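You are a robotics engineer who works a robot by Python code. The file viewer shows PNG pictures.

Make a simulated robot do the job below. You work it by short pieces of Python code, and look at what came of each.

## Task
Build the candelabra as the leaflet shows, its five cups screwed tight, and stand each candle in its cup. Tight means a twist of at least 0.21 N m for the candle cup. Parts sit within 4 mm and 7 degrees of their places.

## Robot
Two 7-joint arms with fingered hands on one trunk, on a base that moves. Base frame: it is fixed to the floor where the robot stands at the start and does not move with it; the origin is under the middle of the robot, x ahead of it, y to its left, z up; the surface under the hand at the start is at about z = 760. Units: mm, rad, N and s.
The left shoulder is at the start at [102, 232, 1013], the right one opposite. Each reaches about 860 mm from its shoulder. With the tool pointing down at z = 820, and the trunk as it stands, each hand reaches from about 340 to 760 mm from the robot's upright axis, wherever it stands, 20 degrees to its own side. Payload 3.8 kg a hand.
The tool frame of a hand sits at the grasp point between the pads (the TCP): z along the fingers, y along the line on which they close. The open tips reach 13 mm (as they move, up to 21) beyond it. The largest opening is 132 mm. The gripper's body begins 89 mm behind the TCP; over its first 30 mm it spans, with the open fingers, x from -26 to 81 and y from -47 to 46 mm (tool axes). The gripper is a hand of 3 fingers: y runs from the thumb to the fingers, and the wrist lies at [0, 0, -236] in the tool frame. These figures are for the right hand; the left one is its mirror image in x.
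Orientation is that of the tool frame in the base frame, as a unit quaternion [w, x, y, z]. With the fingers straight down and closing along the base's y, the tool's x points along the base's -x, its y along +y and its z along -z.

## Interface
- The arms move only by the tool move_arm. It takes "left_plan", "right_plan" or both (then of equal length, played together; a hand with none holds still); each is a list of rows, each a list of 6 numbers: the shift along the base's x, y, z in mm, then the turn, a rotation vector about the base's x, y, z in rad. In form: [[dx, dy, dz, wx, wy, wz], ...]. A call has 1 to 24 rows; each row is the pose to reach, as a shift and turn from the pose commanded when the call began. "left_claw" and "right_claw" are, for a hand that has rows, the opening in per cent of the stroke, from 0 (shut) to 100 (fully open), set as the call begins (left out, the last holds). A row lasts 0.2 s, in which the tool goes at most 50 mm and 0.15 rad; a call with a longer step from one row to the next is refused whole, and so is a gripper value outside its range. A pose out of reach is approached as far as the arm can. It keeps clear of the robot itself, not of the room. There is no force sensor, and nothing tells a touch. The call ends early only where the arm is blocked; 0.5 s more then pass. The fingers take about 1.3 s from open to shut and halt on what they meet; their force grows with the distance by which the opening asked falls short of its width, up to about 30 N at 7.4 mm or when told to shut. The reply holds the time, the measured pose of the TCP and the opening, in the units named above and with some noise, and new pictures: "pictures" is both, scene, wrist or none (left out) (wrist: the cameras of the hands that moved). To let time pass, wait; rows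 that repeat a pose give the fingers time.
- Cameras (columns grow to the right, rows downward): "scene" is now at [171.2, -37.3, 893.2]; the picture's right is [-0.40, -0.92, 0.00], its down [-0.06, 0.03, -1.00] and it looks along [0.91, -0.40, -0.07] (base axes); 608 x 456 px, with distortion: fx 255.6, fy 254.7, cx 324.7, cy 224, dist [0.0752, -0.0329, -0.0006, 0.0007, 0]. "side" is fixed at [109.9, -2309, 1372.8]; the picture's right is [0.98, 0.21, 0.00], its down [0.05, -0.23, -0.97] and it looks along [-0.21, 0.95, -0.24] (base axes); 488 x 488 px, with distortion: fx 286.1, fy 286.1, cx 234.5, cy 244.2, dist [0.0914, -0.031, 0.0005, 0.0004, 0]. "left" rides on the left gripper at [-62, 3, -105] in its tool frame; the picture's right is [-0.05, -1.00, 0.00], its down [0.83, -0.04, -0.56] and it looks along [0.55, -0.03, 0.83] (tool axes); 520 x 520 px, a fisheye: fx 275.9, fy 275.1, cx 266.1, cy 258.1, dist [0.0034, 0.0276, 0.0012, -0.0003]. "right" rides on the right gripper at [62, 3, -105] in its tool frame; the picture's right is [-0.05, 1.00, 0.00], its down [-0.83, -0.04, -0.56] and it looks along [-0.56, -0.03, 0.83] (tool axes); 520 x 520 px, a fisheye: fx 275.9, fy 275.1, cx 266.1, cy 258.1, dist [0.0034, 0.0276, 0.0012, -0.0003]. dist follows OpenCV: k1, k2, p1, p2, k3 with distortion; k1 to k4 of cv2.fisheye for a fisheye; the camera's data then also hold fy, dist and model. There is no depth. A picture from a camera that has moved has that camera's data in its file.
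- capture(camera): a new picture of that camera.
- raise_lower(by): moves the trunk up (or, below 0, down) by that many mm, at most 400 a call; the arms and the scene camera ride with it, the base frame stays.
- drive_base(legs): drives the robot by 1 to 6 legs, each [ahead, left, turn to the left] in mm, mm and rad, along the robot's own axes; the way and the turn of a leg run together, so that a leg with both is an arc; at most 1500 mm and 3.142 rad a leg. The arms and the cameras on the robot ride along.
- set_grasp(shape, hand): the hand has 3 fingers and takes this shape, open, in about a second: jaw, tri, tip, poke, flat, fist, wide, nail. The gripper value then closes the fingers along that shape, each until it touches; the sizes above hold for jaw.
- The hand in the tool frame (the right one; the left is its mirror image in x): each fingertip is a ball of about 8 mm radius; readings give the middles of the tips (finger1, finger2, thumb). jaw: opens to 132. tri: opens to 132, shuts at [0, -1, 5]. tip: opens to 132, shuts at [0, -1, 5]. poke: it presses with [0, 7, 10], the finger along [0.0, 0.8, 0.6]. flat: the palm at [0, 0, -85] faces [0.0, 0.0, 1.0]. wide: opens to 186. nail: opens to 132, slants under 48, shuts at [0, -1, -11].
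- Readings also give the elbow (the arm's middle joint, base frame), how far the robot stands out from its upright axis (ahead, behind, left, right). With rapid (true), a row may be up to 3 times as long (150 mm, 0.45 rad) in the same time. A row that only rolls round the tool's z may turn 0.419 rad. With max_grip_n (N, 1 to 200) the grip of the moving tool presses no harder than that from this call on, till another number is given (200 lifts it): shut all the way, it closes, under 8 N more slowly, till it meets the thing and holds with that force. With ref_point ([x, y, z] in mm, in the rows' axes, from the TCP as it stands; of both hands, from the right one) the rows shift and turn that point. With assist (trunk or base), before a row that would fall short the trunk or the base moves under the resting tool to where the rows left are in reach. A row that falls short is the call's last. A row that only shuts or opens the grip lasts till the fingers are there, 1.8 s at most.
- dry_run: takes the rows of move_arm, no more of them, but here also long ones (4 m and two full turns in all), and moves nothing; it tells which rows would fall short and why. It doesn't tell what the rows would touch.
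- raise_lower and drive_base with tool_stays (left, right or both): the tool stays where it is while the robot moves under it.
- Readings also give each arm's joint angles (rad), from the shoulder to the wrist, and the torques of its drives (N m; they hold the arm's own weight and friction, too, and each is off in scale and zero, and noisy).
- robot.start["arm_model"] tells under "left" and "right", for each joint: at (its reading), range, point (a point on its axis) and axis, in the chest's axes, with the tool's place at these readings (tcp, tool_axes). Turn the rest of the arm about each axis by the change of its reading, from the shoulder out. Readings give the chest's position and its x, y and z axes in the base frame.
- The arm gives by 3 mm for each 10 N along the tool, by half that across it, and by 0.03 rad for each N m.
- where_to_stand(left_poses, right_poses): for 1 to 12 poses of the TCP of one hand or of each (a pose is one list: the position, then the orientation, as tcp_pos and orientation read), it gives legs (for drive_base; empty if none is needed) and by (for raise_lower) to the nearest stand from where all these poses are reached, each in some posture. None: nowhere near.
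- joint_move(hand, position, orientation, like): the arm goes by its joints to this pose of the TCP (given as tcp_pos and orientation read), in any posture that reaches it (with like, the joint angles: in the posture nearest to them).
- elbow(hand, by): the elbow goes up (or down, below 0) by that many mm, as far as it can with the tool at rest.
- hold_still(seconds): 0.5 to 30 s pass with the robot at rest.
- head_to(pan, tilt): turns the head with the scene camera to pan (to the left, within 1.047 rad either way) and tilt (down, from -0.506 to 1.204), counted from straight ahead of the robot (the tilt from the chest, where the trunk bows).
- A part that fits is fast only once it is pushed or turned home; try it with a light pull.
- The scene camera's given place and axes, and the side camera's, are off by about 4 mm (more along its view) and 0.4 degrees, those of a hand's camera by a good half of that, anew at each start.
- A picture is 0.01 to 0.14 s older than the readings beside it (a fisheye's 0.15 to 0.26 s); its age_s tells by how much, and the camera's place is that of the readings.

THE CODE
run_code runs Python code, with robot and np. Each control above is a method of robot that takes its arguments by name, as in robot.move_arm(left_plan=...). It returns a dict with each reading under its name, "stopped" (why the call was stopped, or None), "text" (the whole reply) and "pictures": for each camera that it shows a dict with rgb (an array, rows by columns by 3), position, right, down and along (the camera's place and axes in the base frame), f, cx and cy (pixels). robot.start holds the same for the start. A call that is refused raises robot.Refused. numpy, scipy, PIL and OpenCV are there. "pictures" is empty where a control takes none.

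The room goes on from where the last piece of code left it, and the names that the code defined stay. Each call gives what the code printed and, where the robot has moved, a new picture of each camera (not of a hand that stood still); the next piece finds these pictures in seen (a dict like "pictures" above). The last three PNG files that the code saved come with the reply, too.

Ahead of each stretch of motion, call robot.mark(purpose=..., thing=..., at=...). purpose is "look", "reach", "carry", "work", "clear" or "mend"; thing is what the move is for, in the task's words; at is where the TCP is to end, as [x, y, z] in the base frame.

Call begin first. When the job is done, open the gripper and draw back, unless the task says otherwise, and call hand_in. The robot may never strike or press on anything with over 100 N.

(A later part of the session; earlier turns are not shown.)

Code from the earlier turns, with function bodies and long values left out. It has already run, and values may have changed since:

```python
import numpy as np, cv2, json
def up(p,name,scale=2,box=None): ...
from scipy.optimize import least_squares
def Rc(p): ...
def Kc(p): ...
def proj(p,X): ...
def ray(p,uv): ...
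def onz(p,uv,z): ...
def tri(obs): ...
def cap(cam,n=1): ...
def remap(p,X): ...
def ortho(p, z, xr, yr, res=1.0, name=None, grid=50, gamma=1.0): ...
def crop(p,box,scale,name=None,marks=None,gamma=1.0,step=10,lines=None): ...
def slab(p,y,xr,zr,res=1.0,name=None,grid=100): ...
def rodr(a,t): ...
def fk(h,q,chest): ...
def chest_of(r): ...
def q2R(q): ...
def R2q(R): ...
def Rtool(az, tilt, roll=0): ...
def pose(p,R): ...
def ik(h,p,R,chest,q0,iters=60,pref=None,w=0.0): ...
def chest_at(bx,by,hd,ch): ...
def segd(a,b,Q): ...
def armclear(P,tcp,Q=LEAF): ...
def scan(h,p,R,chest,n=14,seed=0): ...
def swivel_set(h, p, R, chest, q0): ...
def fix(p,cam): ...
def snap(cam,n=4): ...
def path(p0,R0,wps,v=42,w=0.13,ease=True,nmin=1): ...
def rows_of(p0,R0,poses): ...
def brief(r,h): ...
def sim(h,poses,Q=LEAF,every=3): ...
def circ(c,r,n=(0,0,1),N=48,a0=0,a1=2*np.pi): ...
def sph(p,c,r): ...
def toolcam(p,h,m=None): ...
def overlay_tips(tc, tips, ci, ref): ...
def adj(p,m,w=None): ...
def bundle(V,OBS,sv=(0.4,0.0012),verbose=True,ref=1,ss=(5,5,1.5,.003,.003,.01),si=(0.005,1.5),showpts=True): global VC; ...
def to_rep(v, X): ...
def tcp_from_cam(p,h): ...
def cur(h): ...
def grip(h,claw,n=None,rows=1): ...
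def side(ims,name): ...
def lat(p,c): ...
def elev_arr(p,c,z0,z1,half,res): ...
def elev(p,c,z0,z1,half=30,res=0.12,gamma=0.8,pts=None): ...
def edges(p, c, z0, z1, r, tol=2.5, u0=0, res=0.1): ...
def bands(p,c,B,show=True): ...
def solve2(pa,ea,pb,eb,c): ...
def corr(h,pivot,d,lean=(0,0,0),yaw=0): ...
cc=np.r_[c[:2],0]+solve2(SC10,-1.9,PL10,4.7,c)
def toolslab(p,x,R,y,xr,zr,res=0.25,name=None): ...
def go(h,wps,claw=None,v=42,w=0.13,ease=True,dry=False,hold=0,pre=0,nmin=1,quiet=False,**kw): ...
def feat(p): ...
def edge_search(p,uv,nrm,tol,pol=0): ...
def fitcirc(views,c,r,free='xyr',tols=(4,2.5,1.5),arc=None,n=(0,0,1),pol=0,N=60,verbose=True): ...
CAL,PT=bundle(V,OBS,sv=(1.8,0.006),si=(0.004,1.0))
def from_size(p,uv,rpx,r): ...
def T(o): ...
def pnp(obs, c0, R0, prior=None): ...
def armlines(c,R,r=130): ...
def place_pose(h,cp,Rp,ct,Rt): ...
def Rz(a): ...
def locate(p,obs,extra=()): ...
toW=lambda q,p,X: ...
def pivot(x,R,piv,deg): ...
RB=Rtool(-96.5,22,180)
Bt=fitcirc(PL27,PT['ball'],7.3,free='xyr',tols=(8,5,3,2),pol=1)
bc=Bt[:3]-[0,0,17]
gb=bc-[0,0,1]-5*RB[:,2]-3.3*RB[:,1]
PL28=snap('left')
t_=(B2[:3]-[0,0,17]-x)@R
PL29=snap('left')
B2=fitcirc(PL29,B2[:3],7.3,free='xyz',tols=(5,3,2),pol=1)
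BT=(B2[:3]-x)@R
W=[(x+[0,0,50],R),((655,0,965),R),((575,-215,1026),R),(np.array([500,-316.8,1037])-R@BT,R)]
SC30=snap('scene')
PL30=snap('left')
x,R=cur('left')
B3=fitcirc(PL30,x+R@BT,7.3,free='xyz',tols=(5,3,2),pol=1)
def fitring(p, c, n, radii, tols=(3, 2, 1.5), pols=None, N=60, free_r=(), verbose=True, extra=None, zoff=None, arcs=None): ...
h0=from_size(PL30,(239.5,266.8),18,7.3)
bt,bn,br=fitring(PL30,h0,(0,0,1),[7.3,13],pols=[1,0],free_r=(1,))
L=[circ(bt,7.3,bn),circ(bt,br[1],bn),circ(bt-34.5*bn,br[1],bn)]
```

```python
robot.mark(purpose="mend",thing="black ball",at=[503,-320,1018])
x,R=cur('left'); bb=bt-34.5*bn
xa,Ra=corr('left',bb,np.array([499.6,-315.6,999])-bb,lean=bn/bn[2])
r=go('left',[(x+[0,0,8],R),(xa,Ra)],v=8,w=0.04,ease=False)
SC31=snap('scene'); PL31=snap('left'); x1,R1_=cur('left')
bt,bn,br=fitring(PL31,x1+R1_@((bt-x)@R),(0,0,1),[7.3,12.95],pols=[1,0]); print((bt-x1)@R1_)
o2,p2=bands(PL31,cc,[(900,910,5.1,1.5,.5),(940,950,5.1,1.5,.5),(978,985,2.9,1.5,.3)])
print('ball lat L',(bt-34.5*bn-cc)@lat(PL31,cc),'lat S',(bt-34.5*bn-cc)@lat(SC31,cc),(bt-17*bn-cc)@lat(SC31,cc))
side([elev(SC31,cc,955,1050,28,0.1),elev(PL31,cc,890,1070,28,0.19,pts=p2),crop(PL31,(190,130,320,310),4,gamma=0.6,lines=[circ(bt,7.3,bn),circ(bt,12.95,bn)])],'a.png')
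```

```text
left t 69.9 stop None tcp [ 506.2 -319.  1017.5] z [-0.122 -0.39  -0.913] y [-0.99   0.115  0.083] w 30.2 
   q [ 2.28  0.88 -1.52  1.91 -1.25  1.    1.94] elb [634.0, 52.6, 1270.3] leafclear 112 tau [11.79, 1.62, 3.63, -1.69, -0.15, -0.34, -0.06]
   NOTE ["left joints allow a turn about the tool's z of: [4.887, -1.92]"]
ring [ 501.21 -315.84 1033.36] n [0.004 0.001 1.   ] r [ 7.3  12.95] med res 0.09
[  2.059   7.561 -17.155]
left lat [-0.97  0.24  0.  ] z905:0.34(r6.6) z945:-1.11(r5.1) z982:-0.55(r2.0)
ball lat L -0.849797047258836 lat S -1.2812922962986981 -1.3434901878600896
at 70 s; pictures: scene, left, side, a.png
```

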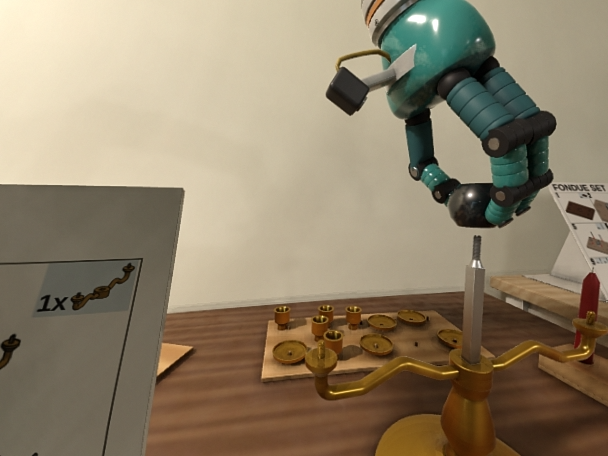

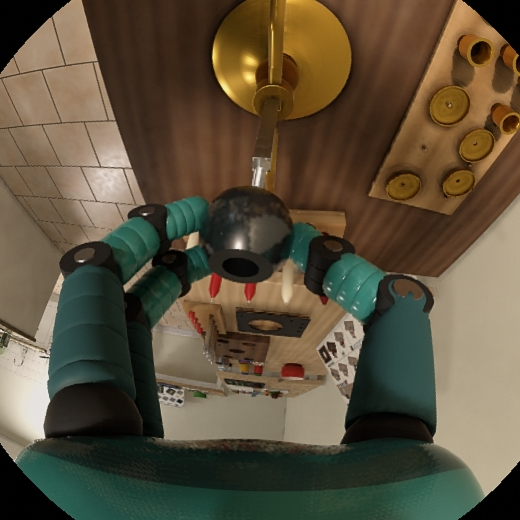

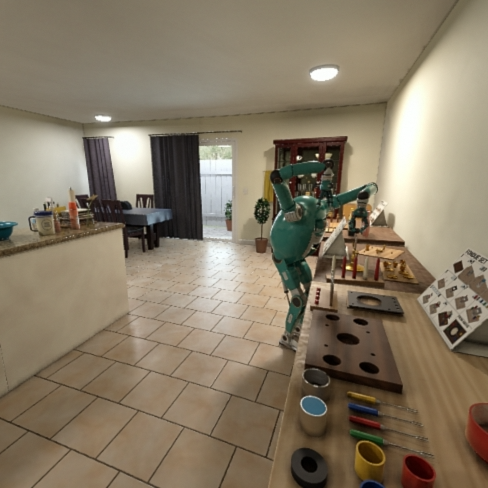

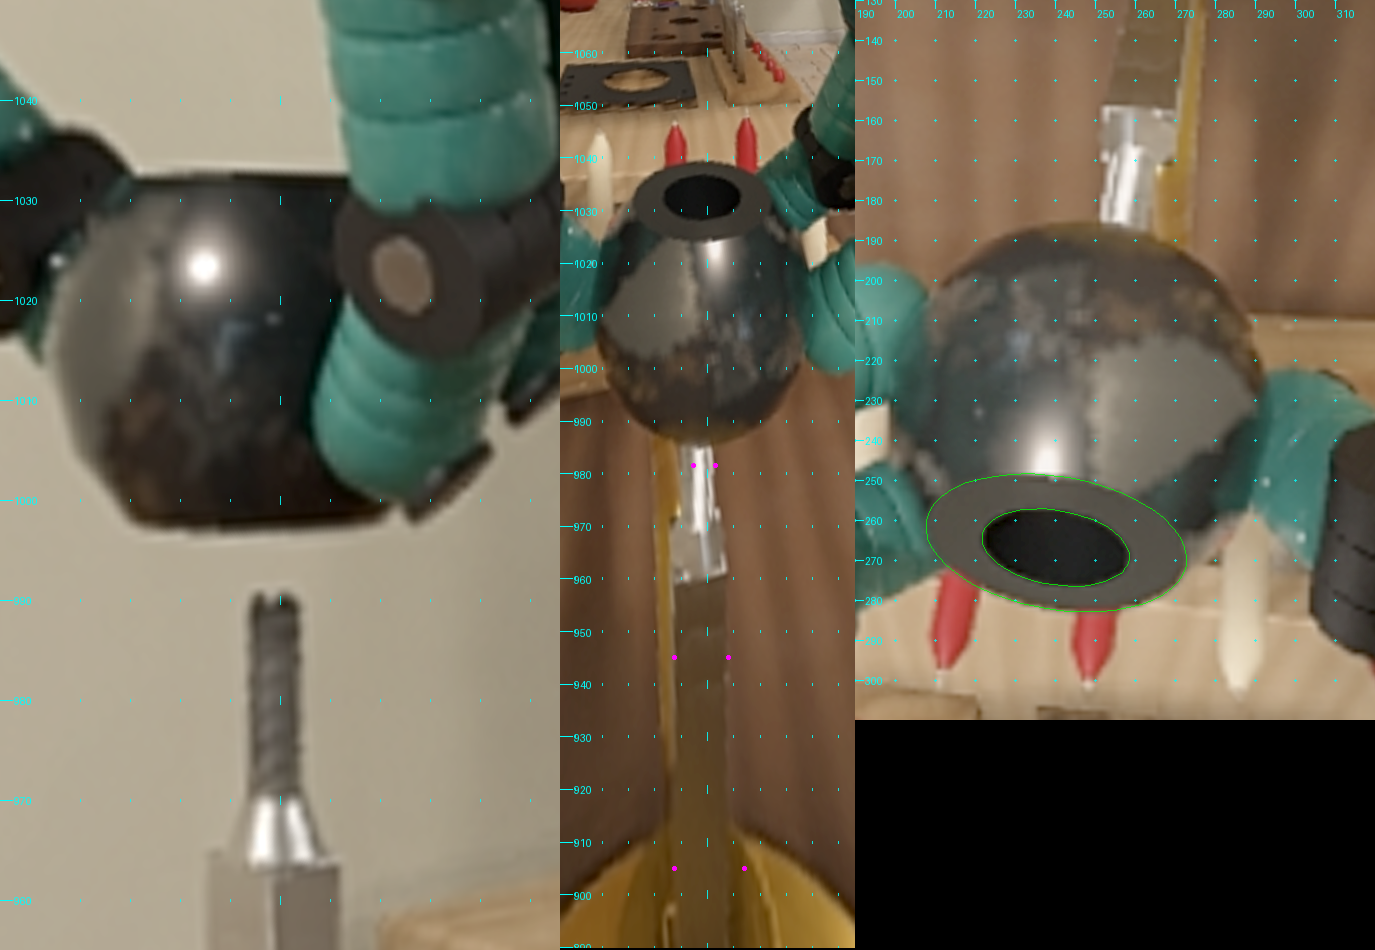

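```python
robot.mark(purpose="carry",thing="black ball",at=[504,-321,902])
BT=(bt-x1)@R1_
d=solve2(SC31,1.7,PL31,-0.9,cc); print(d)
x,R=cur('left')
r=go('left',[(x+d+[0,0,-5],R),(x+d+[0,0,-30],R)],v=10,ease=False)
SC32=snap('scene'); PL32=snap('left'); x1,R1_=cur('left')
bt,bn,br=fitring(PL32,x1+R1_@BT,(0,0,1),[7.3,12.95],pols=[1,0]); print((bt-x1)@R1_)
o2,p2=bands(PL32,cc,[(900,910,5.1,1.5,-1),(930,945,5.1,1.5,-1.2)])
o1,p1=bands(SC32,cc,[(900,910,6.8,1.2,-.6),(940,950,6.8,1.2,-.6)])
print('ball lat L',(bt-34.5*bn-cc)@lat(PL32,cc),'lat S',(bt-34.5*bn-cc)@lat(SC32,cc))
side([elev(SC32,cc,930,1025,28,0.1),elev(PL32,cc,880,1040,28,0.17,pts=p2)],'a.png')
```

```text
[ 0.224 -2.867  0.   ]
left t 71.1 stop None tcp [ 505.2 -322.2  986.8] z [-0.122 -0.39  -0.913] y [-0.99   0.115  0.083] w 30.2 
   q [ 2.24  0.86 -1.56  1.92 -1.32  0.95  1.97] elb [637.4, 42.1, 1255.0] leafclear 108 tau [11.42, 1.65, 3.43, -1.11, -0.28, -0.49, 0.04]
   NOTE ["left joints allow a turn about the tool's z of: [4.887, -2.269]"]
ring [ 499.6  -318.7  1004.88] n [ 0.002 -0.001  1.   ] r [ 7.3  12.95] med res 0.08
[  2.117   7.559 -17.097]
left lat [-0.97  0.23  0.  ] z905:-0.80(r5.4) z938:-0.46(r4.9)
scene lat [-0.76 -0.65  0.  ] z905:-0.66(r6.7) z945:-0.53(r6.6)
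ball lat L -0.000254236805171513 lat S 1.7041253544035653
at 71 s; pictures: scene, left, side, a.png
```

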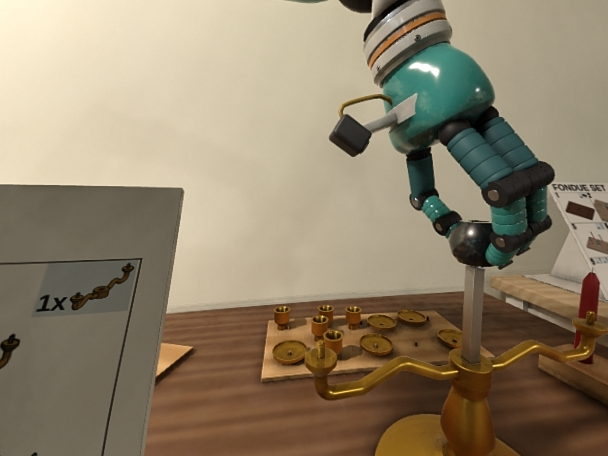

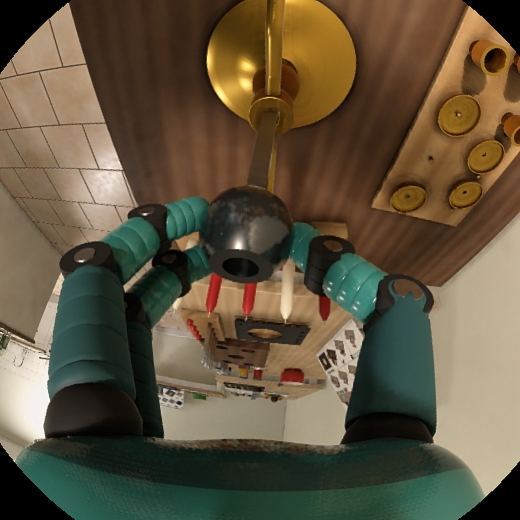

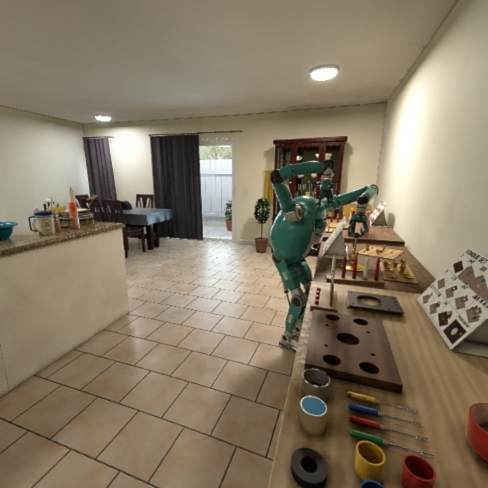

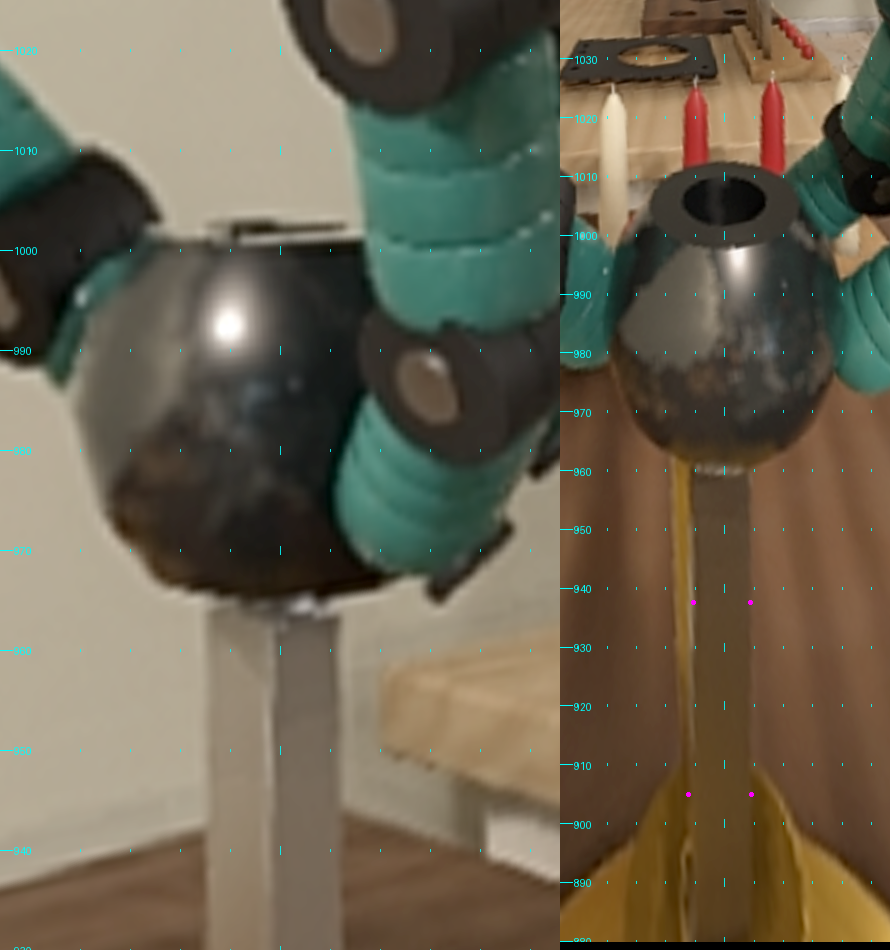

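```python
d=solve2(SC32,-0.6,PL32,-0.6,cc); print(d)
x,R=cur('left')
r=go('left',[(x+d+[0,0,-2],R),(x+d+[0,0,-14],R)],v=3.6,ease=False)
SC33=snap('scene'); PL33=snap('left'); x1,R1_=cur('left')
bt,bn,br=fitring(PL33,x1+R1_@BT,(0,0,1),[7.3,12.95],pols=[1,0]); print((bt-x1)@R1_,BT)
side([elev(SC33,cc,930,1025,28,0.1),elev(PL33,cc,880,1040,28,0.17)],'a.png')
```

```text
[0.654 0.161 0.   ]
left t 72.2 stop None tcp [ 507.1 -321.9  972.4] z [-0.122 -0.39  -0.913] y [-0.99   0.115  0.083] w 30.1 
   q [ 2.21  0.85 -1.59  1.93 -1.35  0.91  1.98] elb [640.3, 41.8, 1251.8] leafclear 110 tau [11.3, 1.69, 3.28, -1.22, -0.21, -0.37, -0.04]
   NOTE ["left joints allow a turn about the tool's z of: [4.887, -2.443]"]
ring [ 501.64 -316.95  989.13] n [0.006 0.003 1.   ] r [ 7.3  12.95] med res 0.13
[  2.121   7.477 -17.07 ] [  2.059   7.561 -17.155]
at 72 s; pictures: scene, left, side, a.png
```

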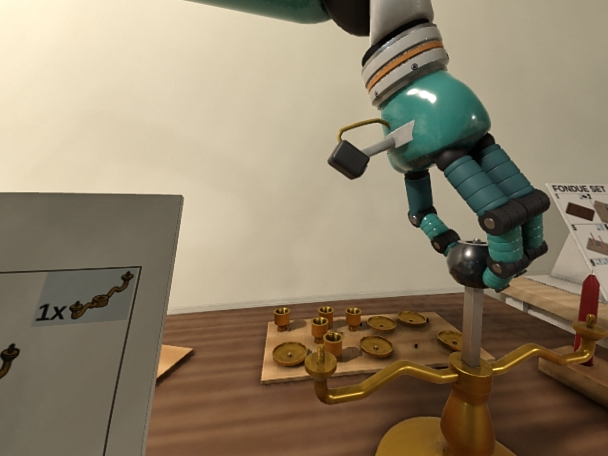

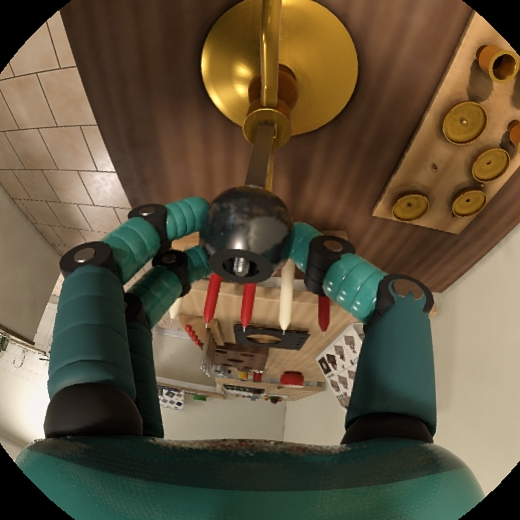

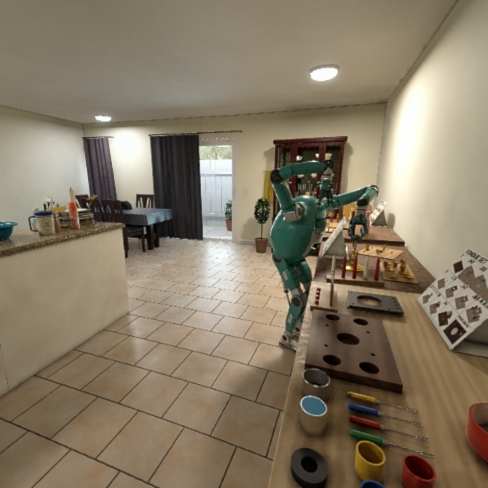

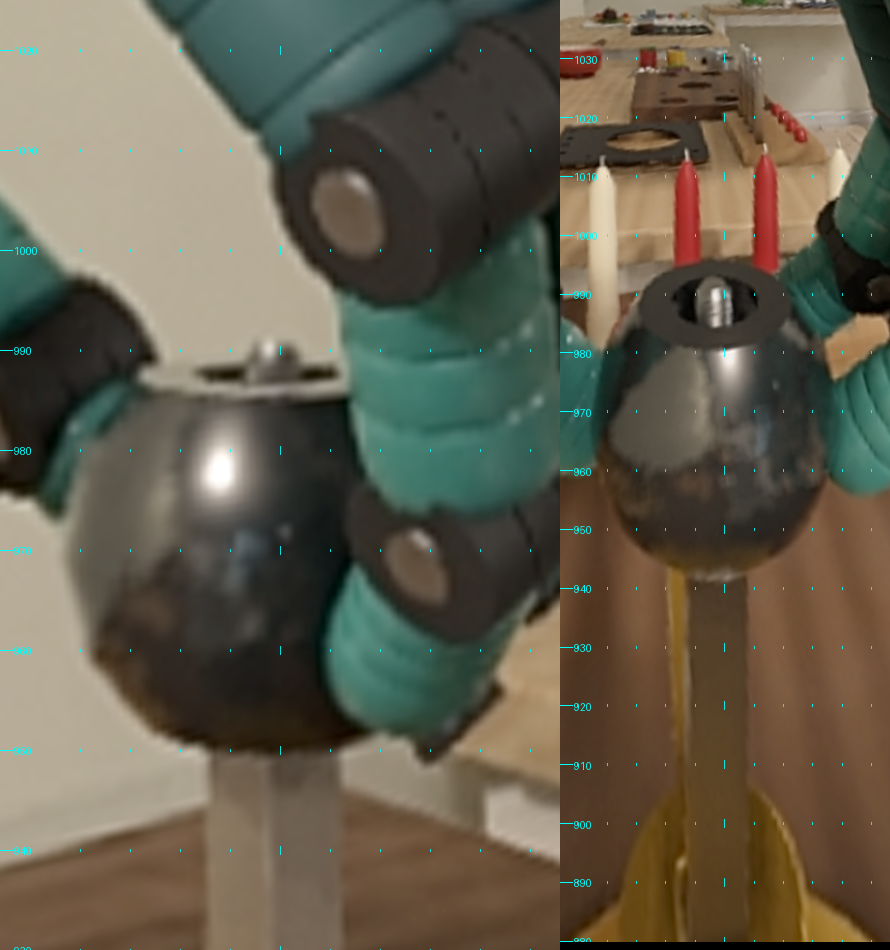

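```python
x,R=cur('left')
r=go('left',[(x+[-0.3,-0.2,-70.5],R)],v=16)
SC34=snap('scene')
x,R=cur('left')
xr=x+np.array([0,22,50])
robot.mark(purpose="clear",thing="black ball",at=xr.tolist())
r=go('left',[(xr,R)],claw=47,pre=2,v=30)
RS=Rtool(-120.2,2,180); gs=PT['hubS']-RS@np.array([0,3.3,-0.4])
robot.mark(purpose="reach",thing="short arm",at=gs.tolist())
W=[((570,-205,1000),Rtool(-102,16,180)),((720,40,930),Rtool(-116,5,180)),(gs+[0,0,42],RS)]
x,R=cur('left'); sim('left',path(x,R,W))
SC35=snap('scene')
side([elev(SC34,cc,850,1010,45,0.16),elev(SC35,cc,850,1010,45,0.16)],'a.png')
```

```text
left t 73.7 stop None tcp [ 506.6 -323.3  901.7] z [-0.122 -0.39  -0.913] y [-0.99   0.115  0.083] w 28.2 
   q [ 2.11  0.79 -1.67  1.94 -1.53  0.81  2.05] elb [646.9, 28.2, 1212.2] leafclear 98 tau [11.22, 2.42, 2.45, 0.08, -0.23, -0.05, 0.03]
   NOTE ["left joints allow a turn about the tool's z of: [5.061, -2.618]"]
left t 75.9 stop None tcp [ 505.7 -301.1  952.5] z [-0.122 -0.39  -0.913] y [-0.99   0.115  0.083] w 61.8 
   q [ 2.18  0.89 -1.62  2.02 -1.42  0.87  2.02] elb [648.3, 58.2, 1243.9] leafclear 108 tau [11.28, 1.7, 3.52, -0.89, -0.15, -0.24, -0.03]
   NOTE ["left joints allow a turn about the tool's z of: [4.887, -2.443]"]
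0 [ 517. -284.  963.] [ 2.19  0.95 -1.61  2.04 -1.38  0.92  1.95] elb [ 647.   75. 1251.] clr 110 err 0.0 0.0
3 [ 582. -187.  999.] [ 2.23  1.23 -1.59  2.09 -1.22  1.15  1.59] elb [ 641.  167. 1265.] clr 109 err 0.0 0.0
6 [647. -81. 979.] [ 2.15  1.52 -1.63  2.1  -1.21  1.25  1.19] elb [ 622.  255. 1245.] clr 112 err 0.0 0.0
9 [708.  21. 940.] [ 2.04  1.71 -1.7   2.02 -1.27  1.29  0.78] elb [ 594.  310. 1227.] clr 110 err 0.0 0.0
12 [762. 108. 869.] [ 1.88  1.77 -1.8   1.85 -1.33  1.16  0.44] elb [ 584.  330. 1211.] clr 104 err 0.0 0.0
14 [783. 143. 824.] [ 1.78  1.74 -1.86  1.74 -1.33  1.05  0.3 ] elb [ 590.  326. 1200.] clr 98 err 0.0 0.0
at 76 s; pictures: scene, left, side, a.png
```

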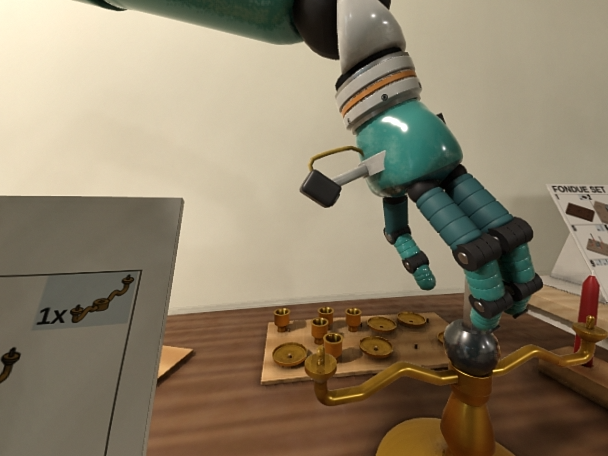

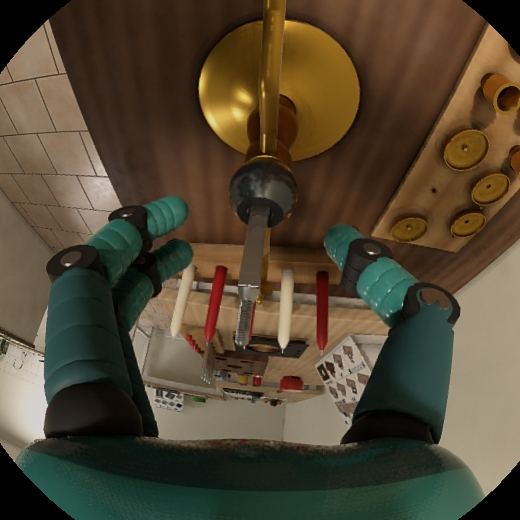

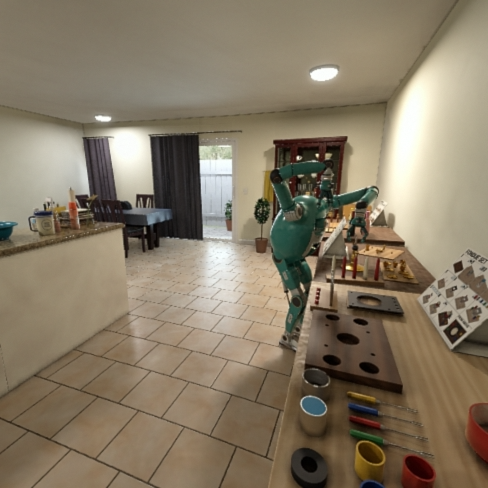

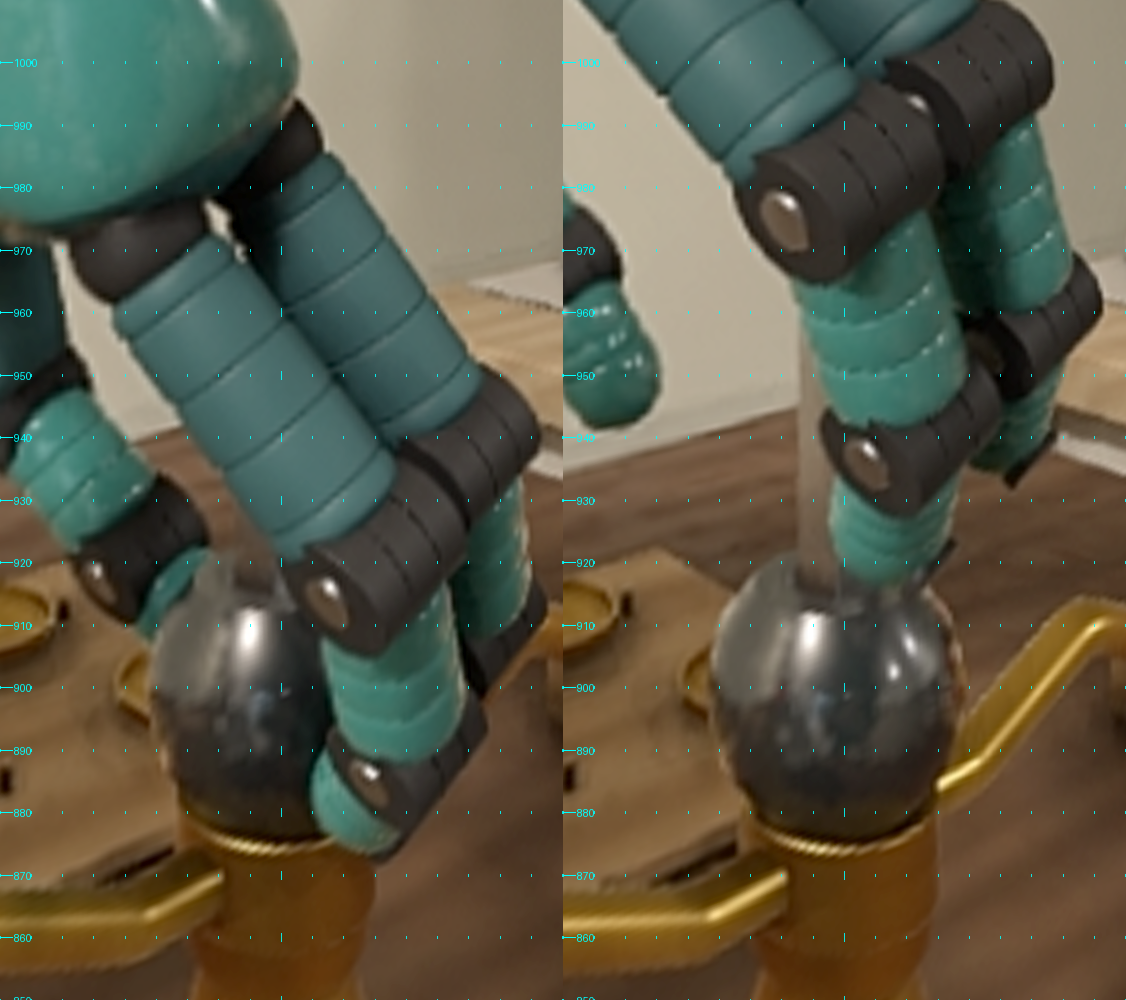

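```python
r=go('left',W)
PL36=snap('left'); x,R=cur('left')
H=fitcirc(PL36,PT['hubS'],15.9,free='xyz',tols=(7,5,3,2,1.5)); print('hub top in tool',(H[:3]-x)@R)
crop(PL36,(160,40,360,380),3.6,'a.png',gamma=0.8,lines=armlines(H[:3],Rz(-120.2),90))
```

```text
left t 79.4 stop None tcp [783.9 141.2 826.7] z [-0.018 -0.029 -0.999] y [-0.865  0.502  0.001] w 61.8 
   q [ 1.77  1.73 -1.83  1.74 -1.33  1.06  0.3 ] elb [590.0, 326.9, 1200.7] leafclear 98 tau [6.01, 2.9, 2.89, -0.2, -0.26, 0.01, 0.03]
   NOTE ["left joints allow a turn about the tool's z of: [3.316, -2.618]"]
circle [778.55 145.13 783.35  15.9 ] med res 0.16
hub top in tool [-1.455  6.371 42.538]
at 79 s; pictures: scene, left, side, a.png
```

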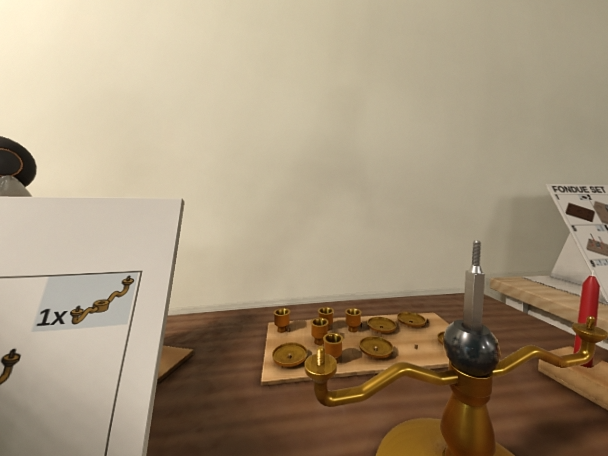

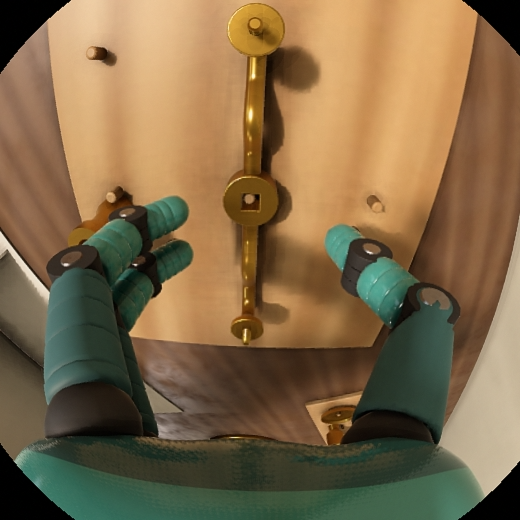

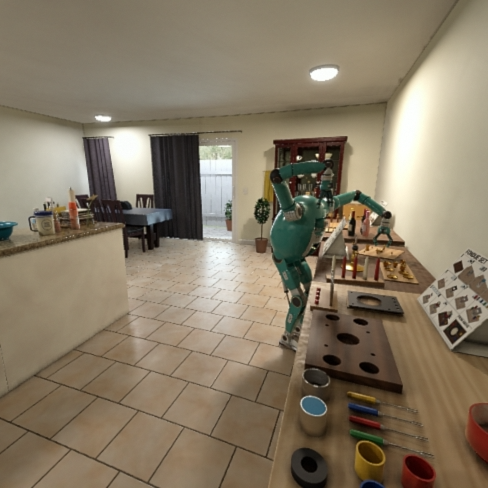

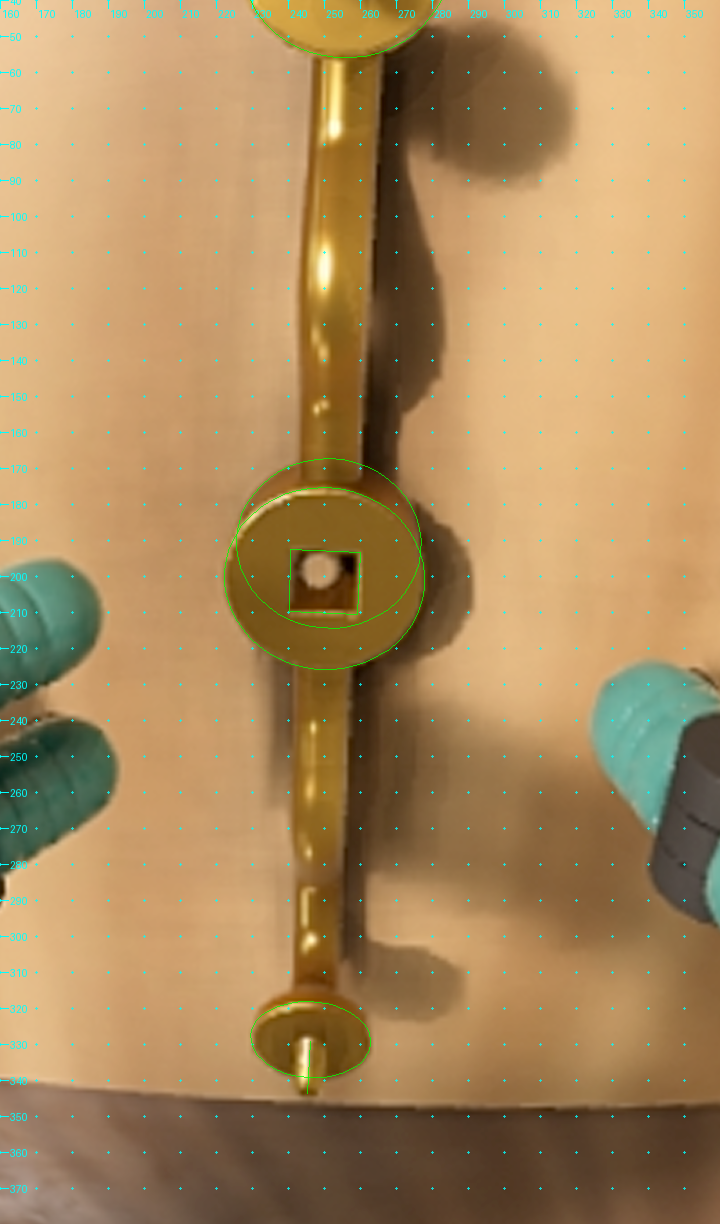

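```python
tgt=H[:3]-R@np.array([0.3,2.8,0.0])
r=go('left',[(tgt+[0,0,12],R),(tgt,R)],v=15)
PL37=snap('left'); x,R=cur('left'); H2=fitcirc(PL37,x+R@[0.3,2.8,0],15.9,free='xyz',tols=(5,3,2,1.5)); t_=(H2[:3]-x)@R; print('hub top in tool',t_)
if abs(t_[0])<2.5 and abs(t_[1]-2.8)<2.0 and -3<t_[2]<1.5:
    r=grip('left',0,20)
    robot.mark(purpose="carry",thing="short arm",at=[500,-314,932])
    x,R=cur('left'); r=go('left',[(x+[0,0,50],R)],v=20); print(r['left_fingertips'])
PL38=snap('left'); x,R=cur('left')
H=fitcirc(PL38,x+R@[0.5,2.3,0],15.9,free='xyz',tols=(4,3,2,1.5)); print((H[:3]-x)@R)
side([crop(PL37,(160,150,350,340),4,gamma=0.8,lines=[circ(H2[:3],15.9)]),crop(PL38,(180,10,330,420),2.6,gamma=0.8,lines=armlines(H[:3],Rz(-120.2),90))],'a.png')
```

```text
left t 80.6 stop None tcp [782.1 143.4 782.1] z [-0.016 -0.028 -0.999] y [-0.865  0.501  0.   ] w 62.0 
   q [ 1.68  1.68 -1.86  1.71 -1.35  0.95  0.31] elb [604.3, 314.9, 1186.9] leafclear 90 tau [5.33, 3.04, 2.07, -0.73, -0.28, 0.04, -0.02]
   NOTE ["left joints allow a turn about the tool's z of: [3.316, -2.618]"]
circle [777.9  145.62 784.38  15.9 ] med res 0.11
hub top in tool [ 0.286  2.249 -2.414]
left t 81.7 stop None tcp [779.7 144.6 783.1] z [-0.019 -0.023 -1.   ] y [-0.865  0.502  0.005] w 37.9 
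   q [ 1.68  1.68 -1.86  1.71 -1.36  0.95  0.31] elb [604.3, 314.9, 1186.9] leafclear 90 tau [5.74, 3.17, 2.2, -0.46, -0.29, -0.41, -0.03]
   NOTE ["left joints allow a turn about the tool's z of: [3.316, -2.618]"]
   tips [[-12.0, 33.3, 4.9], [12.3, 24.8, 5.7], [-0.2, -27.1, 3.8]]
left t 83.0 stop None tcp [779.  144.5 832.9] z [-0.016 -0.028 -0.999] y [-0.866  0.5    0.   ] w 23.5 
   q [ 1.74  1.76 -1.79  1.76 -1.34  1.08  0.31] elb [586.7, 332.2, 1200.1] leafclear 99 tau [5.82, 2.44, 2.95, -0.62, -0.1, 0.14, 0.0]
   NOTE ["left joints allow a turn about the tool's z of: [3.316, -2.618]"]
[[-10.8, 15.0, 5.2], [12.5, 19.5, 5.9], [0.8, -22.9, 4.5]]
circle [771.53 136.65 816.87  15.9 ] med res 0.7
[10.22   1.859 14.721]
at 83 s; pictures: scene, left, side, a.png
```

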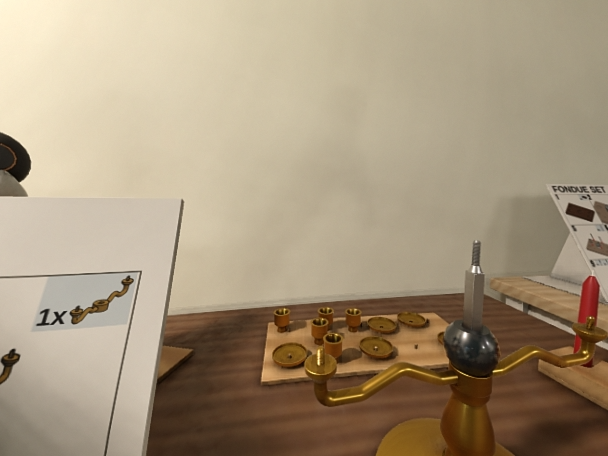

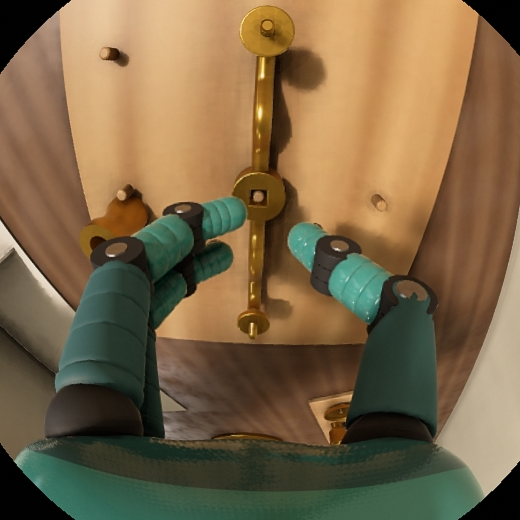

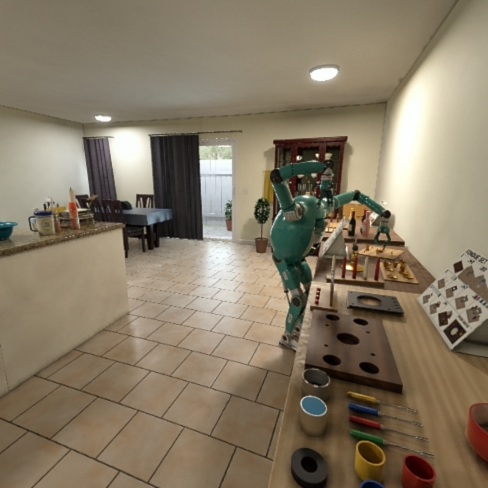

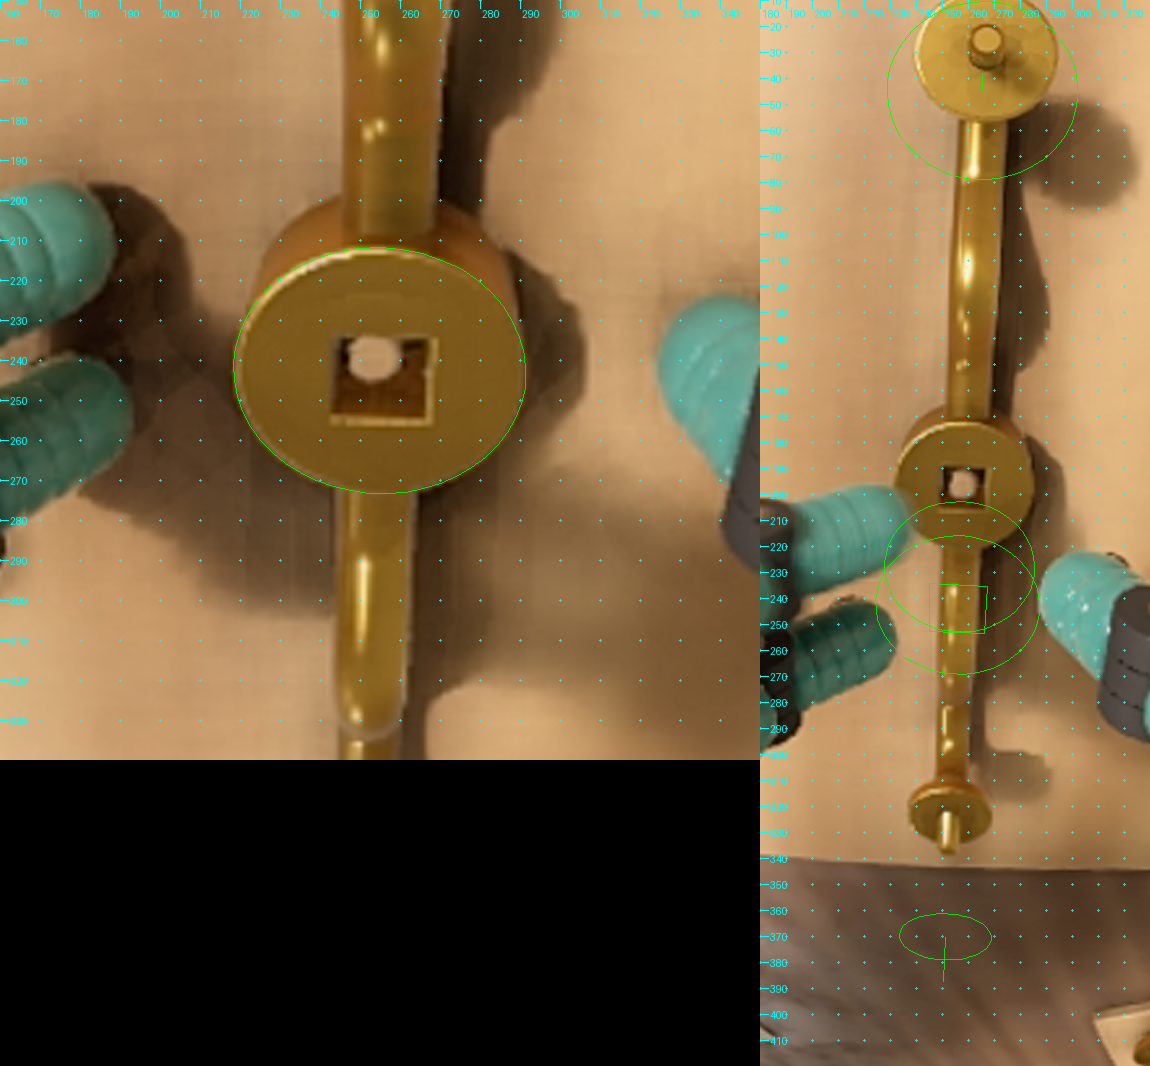

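```python
H=fitcirc(PL38,from_size(PL38,(258.5,196.5),26.3,15.9),15.9,free='xyz',tols=(3,2,1.5)); print((H[:3]-x)@R)
tgt=H[:3]-R@np.array([0.3,2.8,1.8])
robot.mark(purpose="mend",thing="short arm",at=tgt.tolist())
r=go('left',[(tgt+[0,0,12],R),(tgt,R)],v=13,claw=42)
PL37=snap('left'); x,R=cur('left'); H2=fitcirc(PL37,x+R@[0.3,2.8,1],15.9,free='xyz',tols=(5,3,2,1.5)); t_=(H2[:3]-x)@R; print('hub top in tool',t_)
crop(PL37,(160,150,350,340),4,'a.png',gamma=0.8,lines=[circ(H2[:3],15.9)])
```

```text
circle [777.01 145.46 781.26  15.9 ] med res 0.31
[-1.255  1.506 49.989]
left t 84.8 stop None tcp [780.8 142.8 784.4] z [-0.018 -0.029 -0.999] y [-0.865  0.502  0.001] w 54.7 
   q [ 1.72  1.68 -1.89  1.72 -1.35  0.95  0.31] elb [602.6, 318.5, 1187.1] leafclear 91 tau [5.72, 3.35, 2.35, -0.09, -0.25, -0.01, 0.04]
   NOTE ["left joints allow a turn about the tool's z of: [3.316, -2.618]"]
circle [777.74 146.35 783.17  15.9 ] med res 0.12
hub top in tool [-2.595  4.399  2.409]
at 85 s; pictures: scene, left, side, a.png
```

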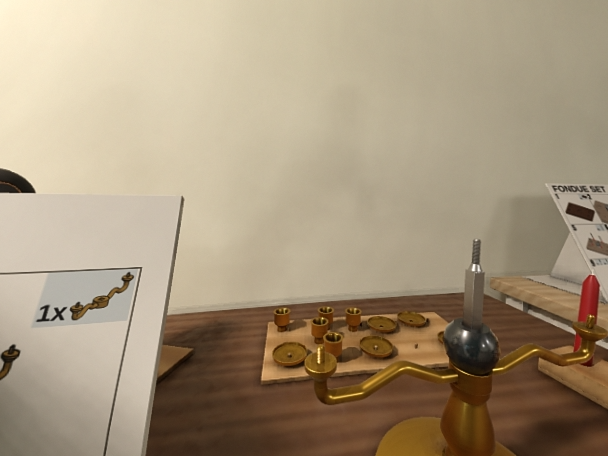

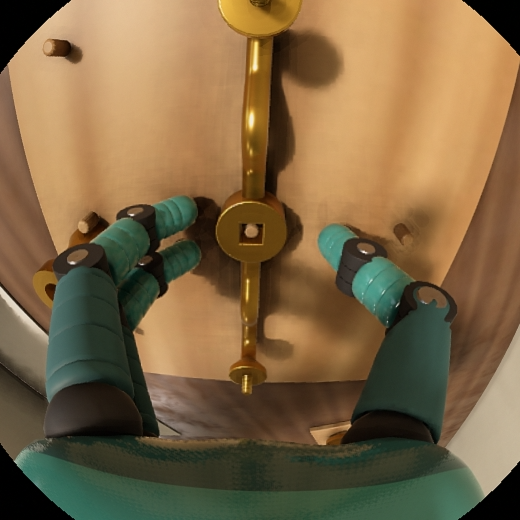

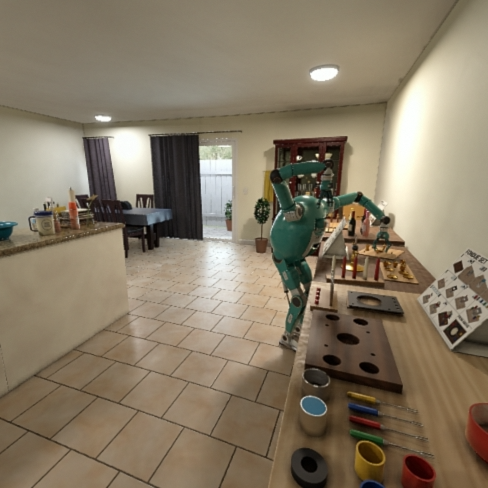

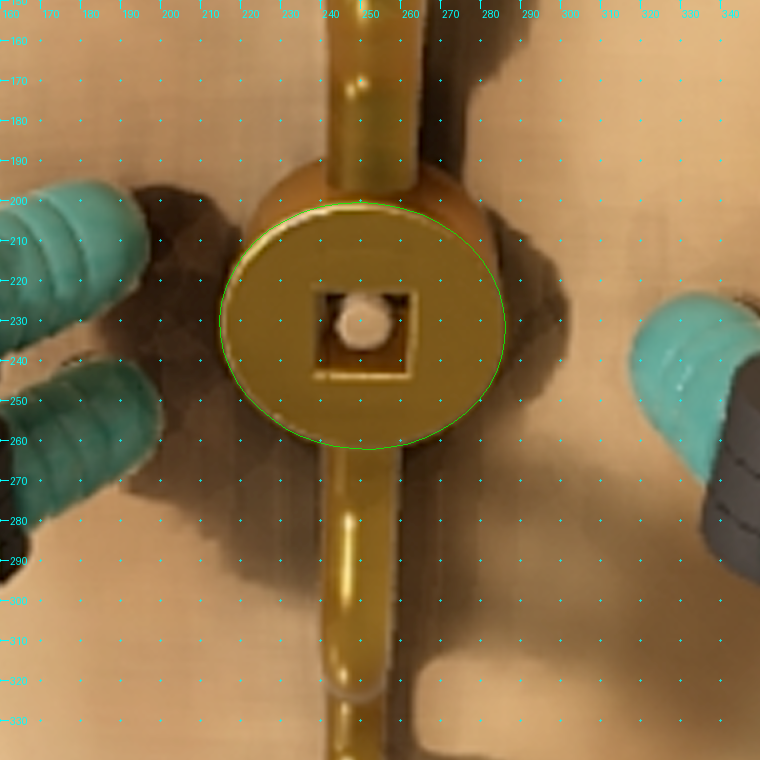

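```python
tgt=H2[:3]-R@np.array([0.0,3.0,0.8])
r=go('left',[(tgt,R)],ease=False,quiet=True)
PL37=snap('left'); x,R=cur('left'); H2=fitcirc(PL37,x+R@[0.3,2.8,1],15.9,free='xyz',tols=(5,3,2,1.5)); t_=(H2[:3]-x)@R; print('hub top in tool',t_)
if abs(t_[0])<2 and abs(t_[1]-2.8)<2.0 and -0.6<t_[2]<2:
    r=grip('left',0,20); tp=np.array(r['left_fingertips'])
    if np.abs(tp[:,1]).max()<23.5:
        robot.mark(purpose="carry",thing="short arm",at=[500,-314,932])
        x,R=cur('left'); r=go('left',[(x+[0,0,50],R)],v=20); print(r['left_fingertips'])
PL38=snap('left'); x,R=cur('left')
H=fitcirc(PL38,x+R@[0.5,2.3,0],15.9,free='xyz',tols=(4,3,2,1.5)); print((H[:3]-x)@R)
side([crop(PL37,(160,150,350,340),4,gamma=0.8,lines=[circ(H2[:3],15.9)]),crop(PL38,(180,0,330,420),2.6,gamma=0.8,lines=armlines(H[:3],Rz(-120.2),90))],'a.png')
```

```text
circle [777.47 149.59 784.14  15.9 ] med res 0.12
hub top in tool [-1.526  3.507 -0.724]
circle [777.47 149.58 784.13  15.9 ] med res 0.12
[-1.524  3.508 -0.714]
at 85 s; pictures: scene, left, side, a.png
```

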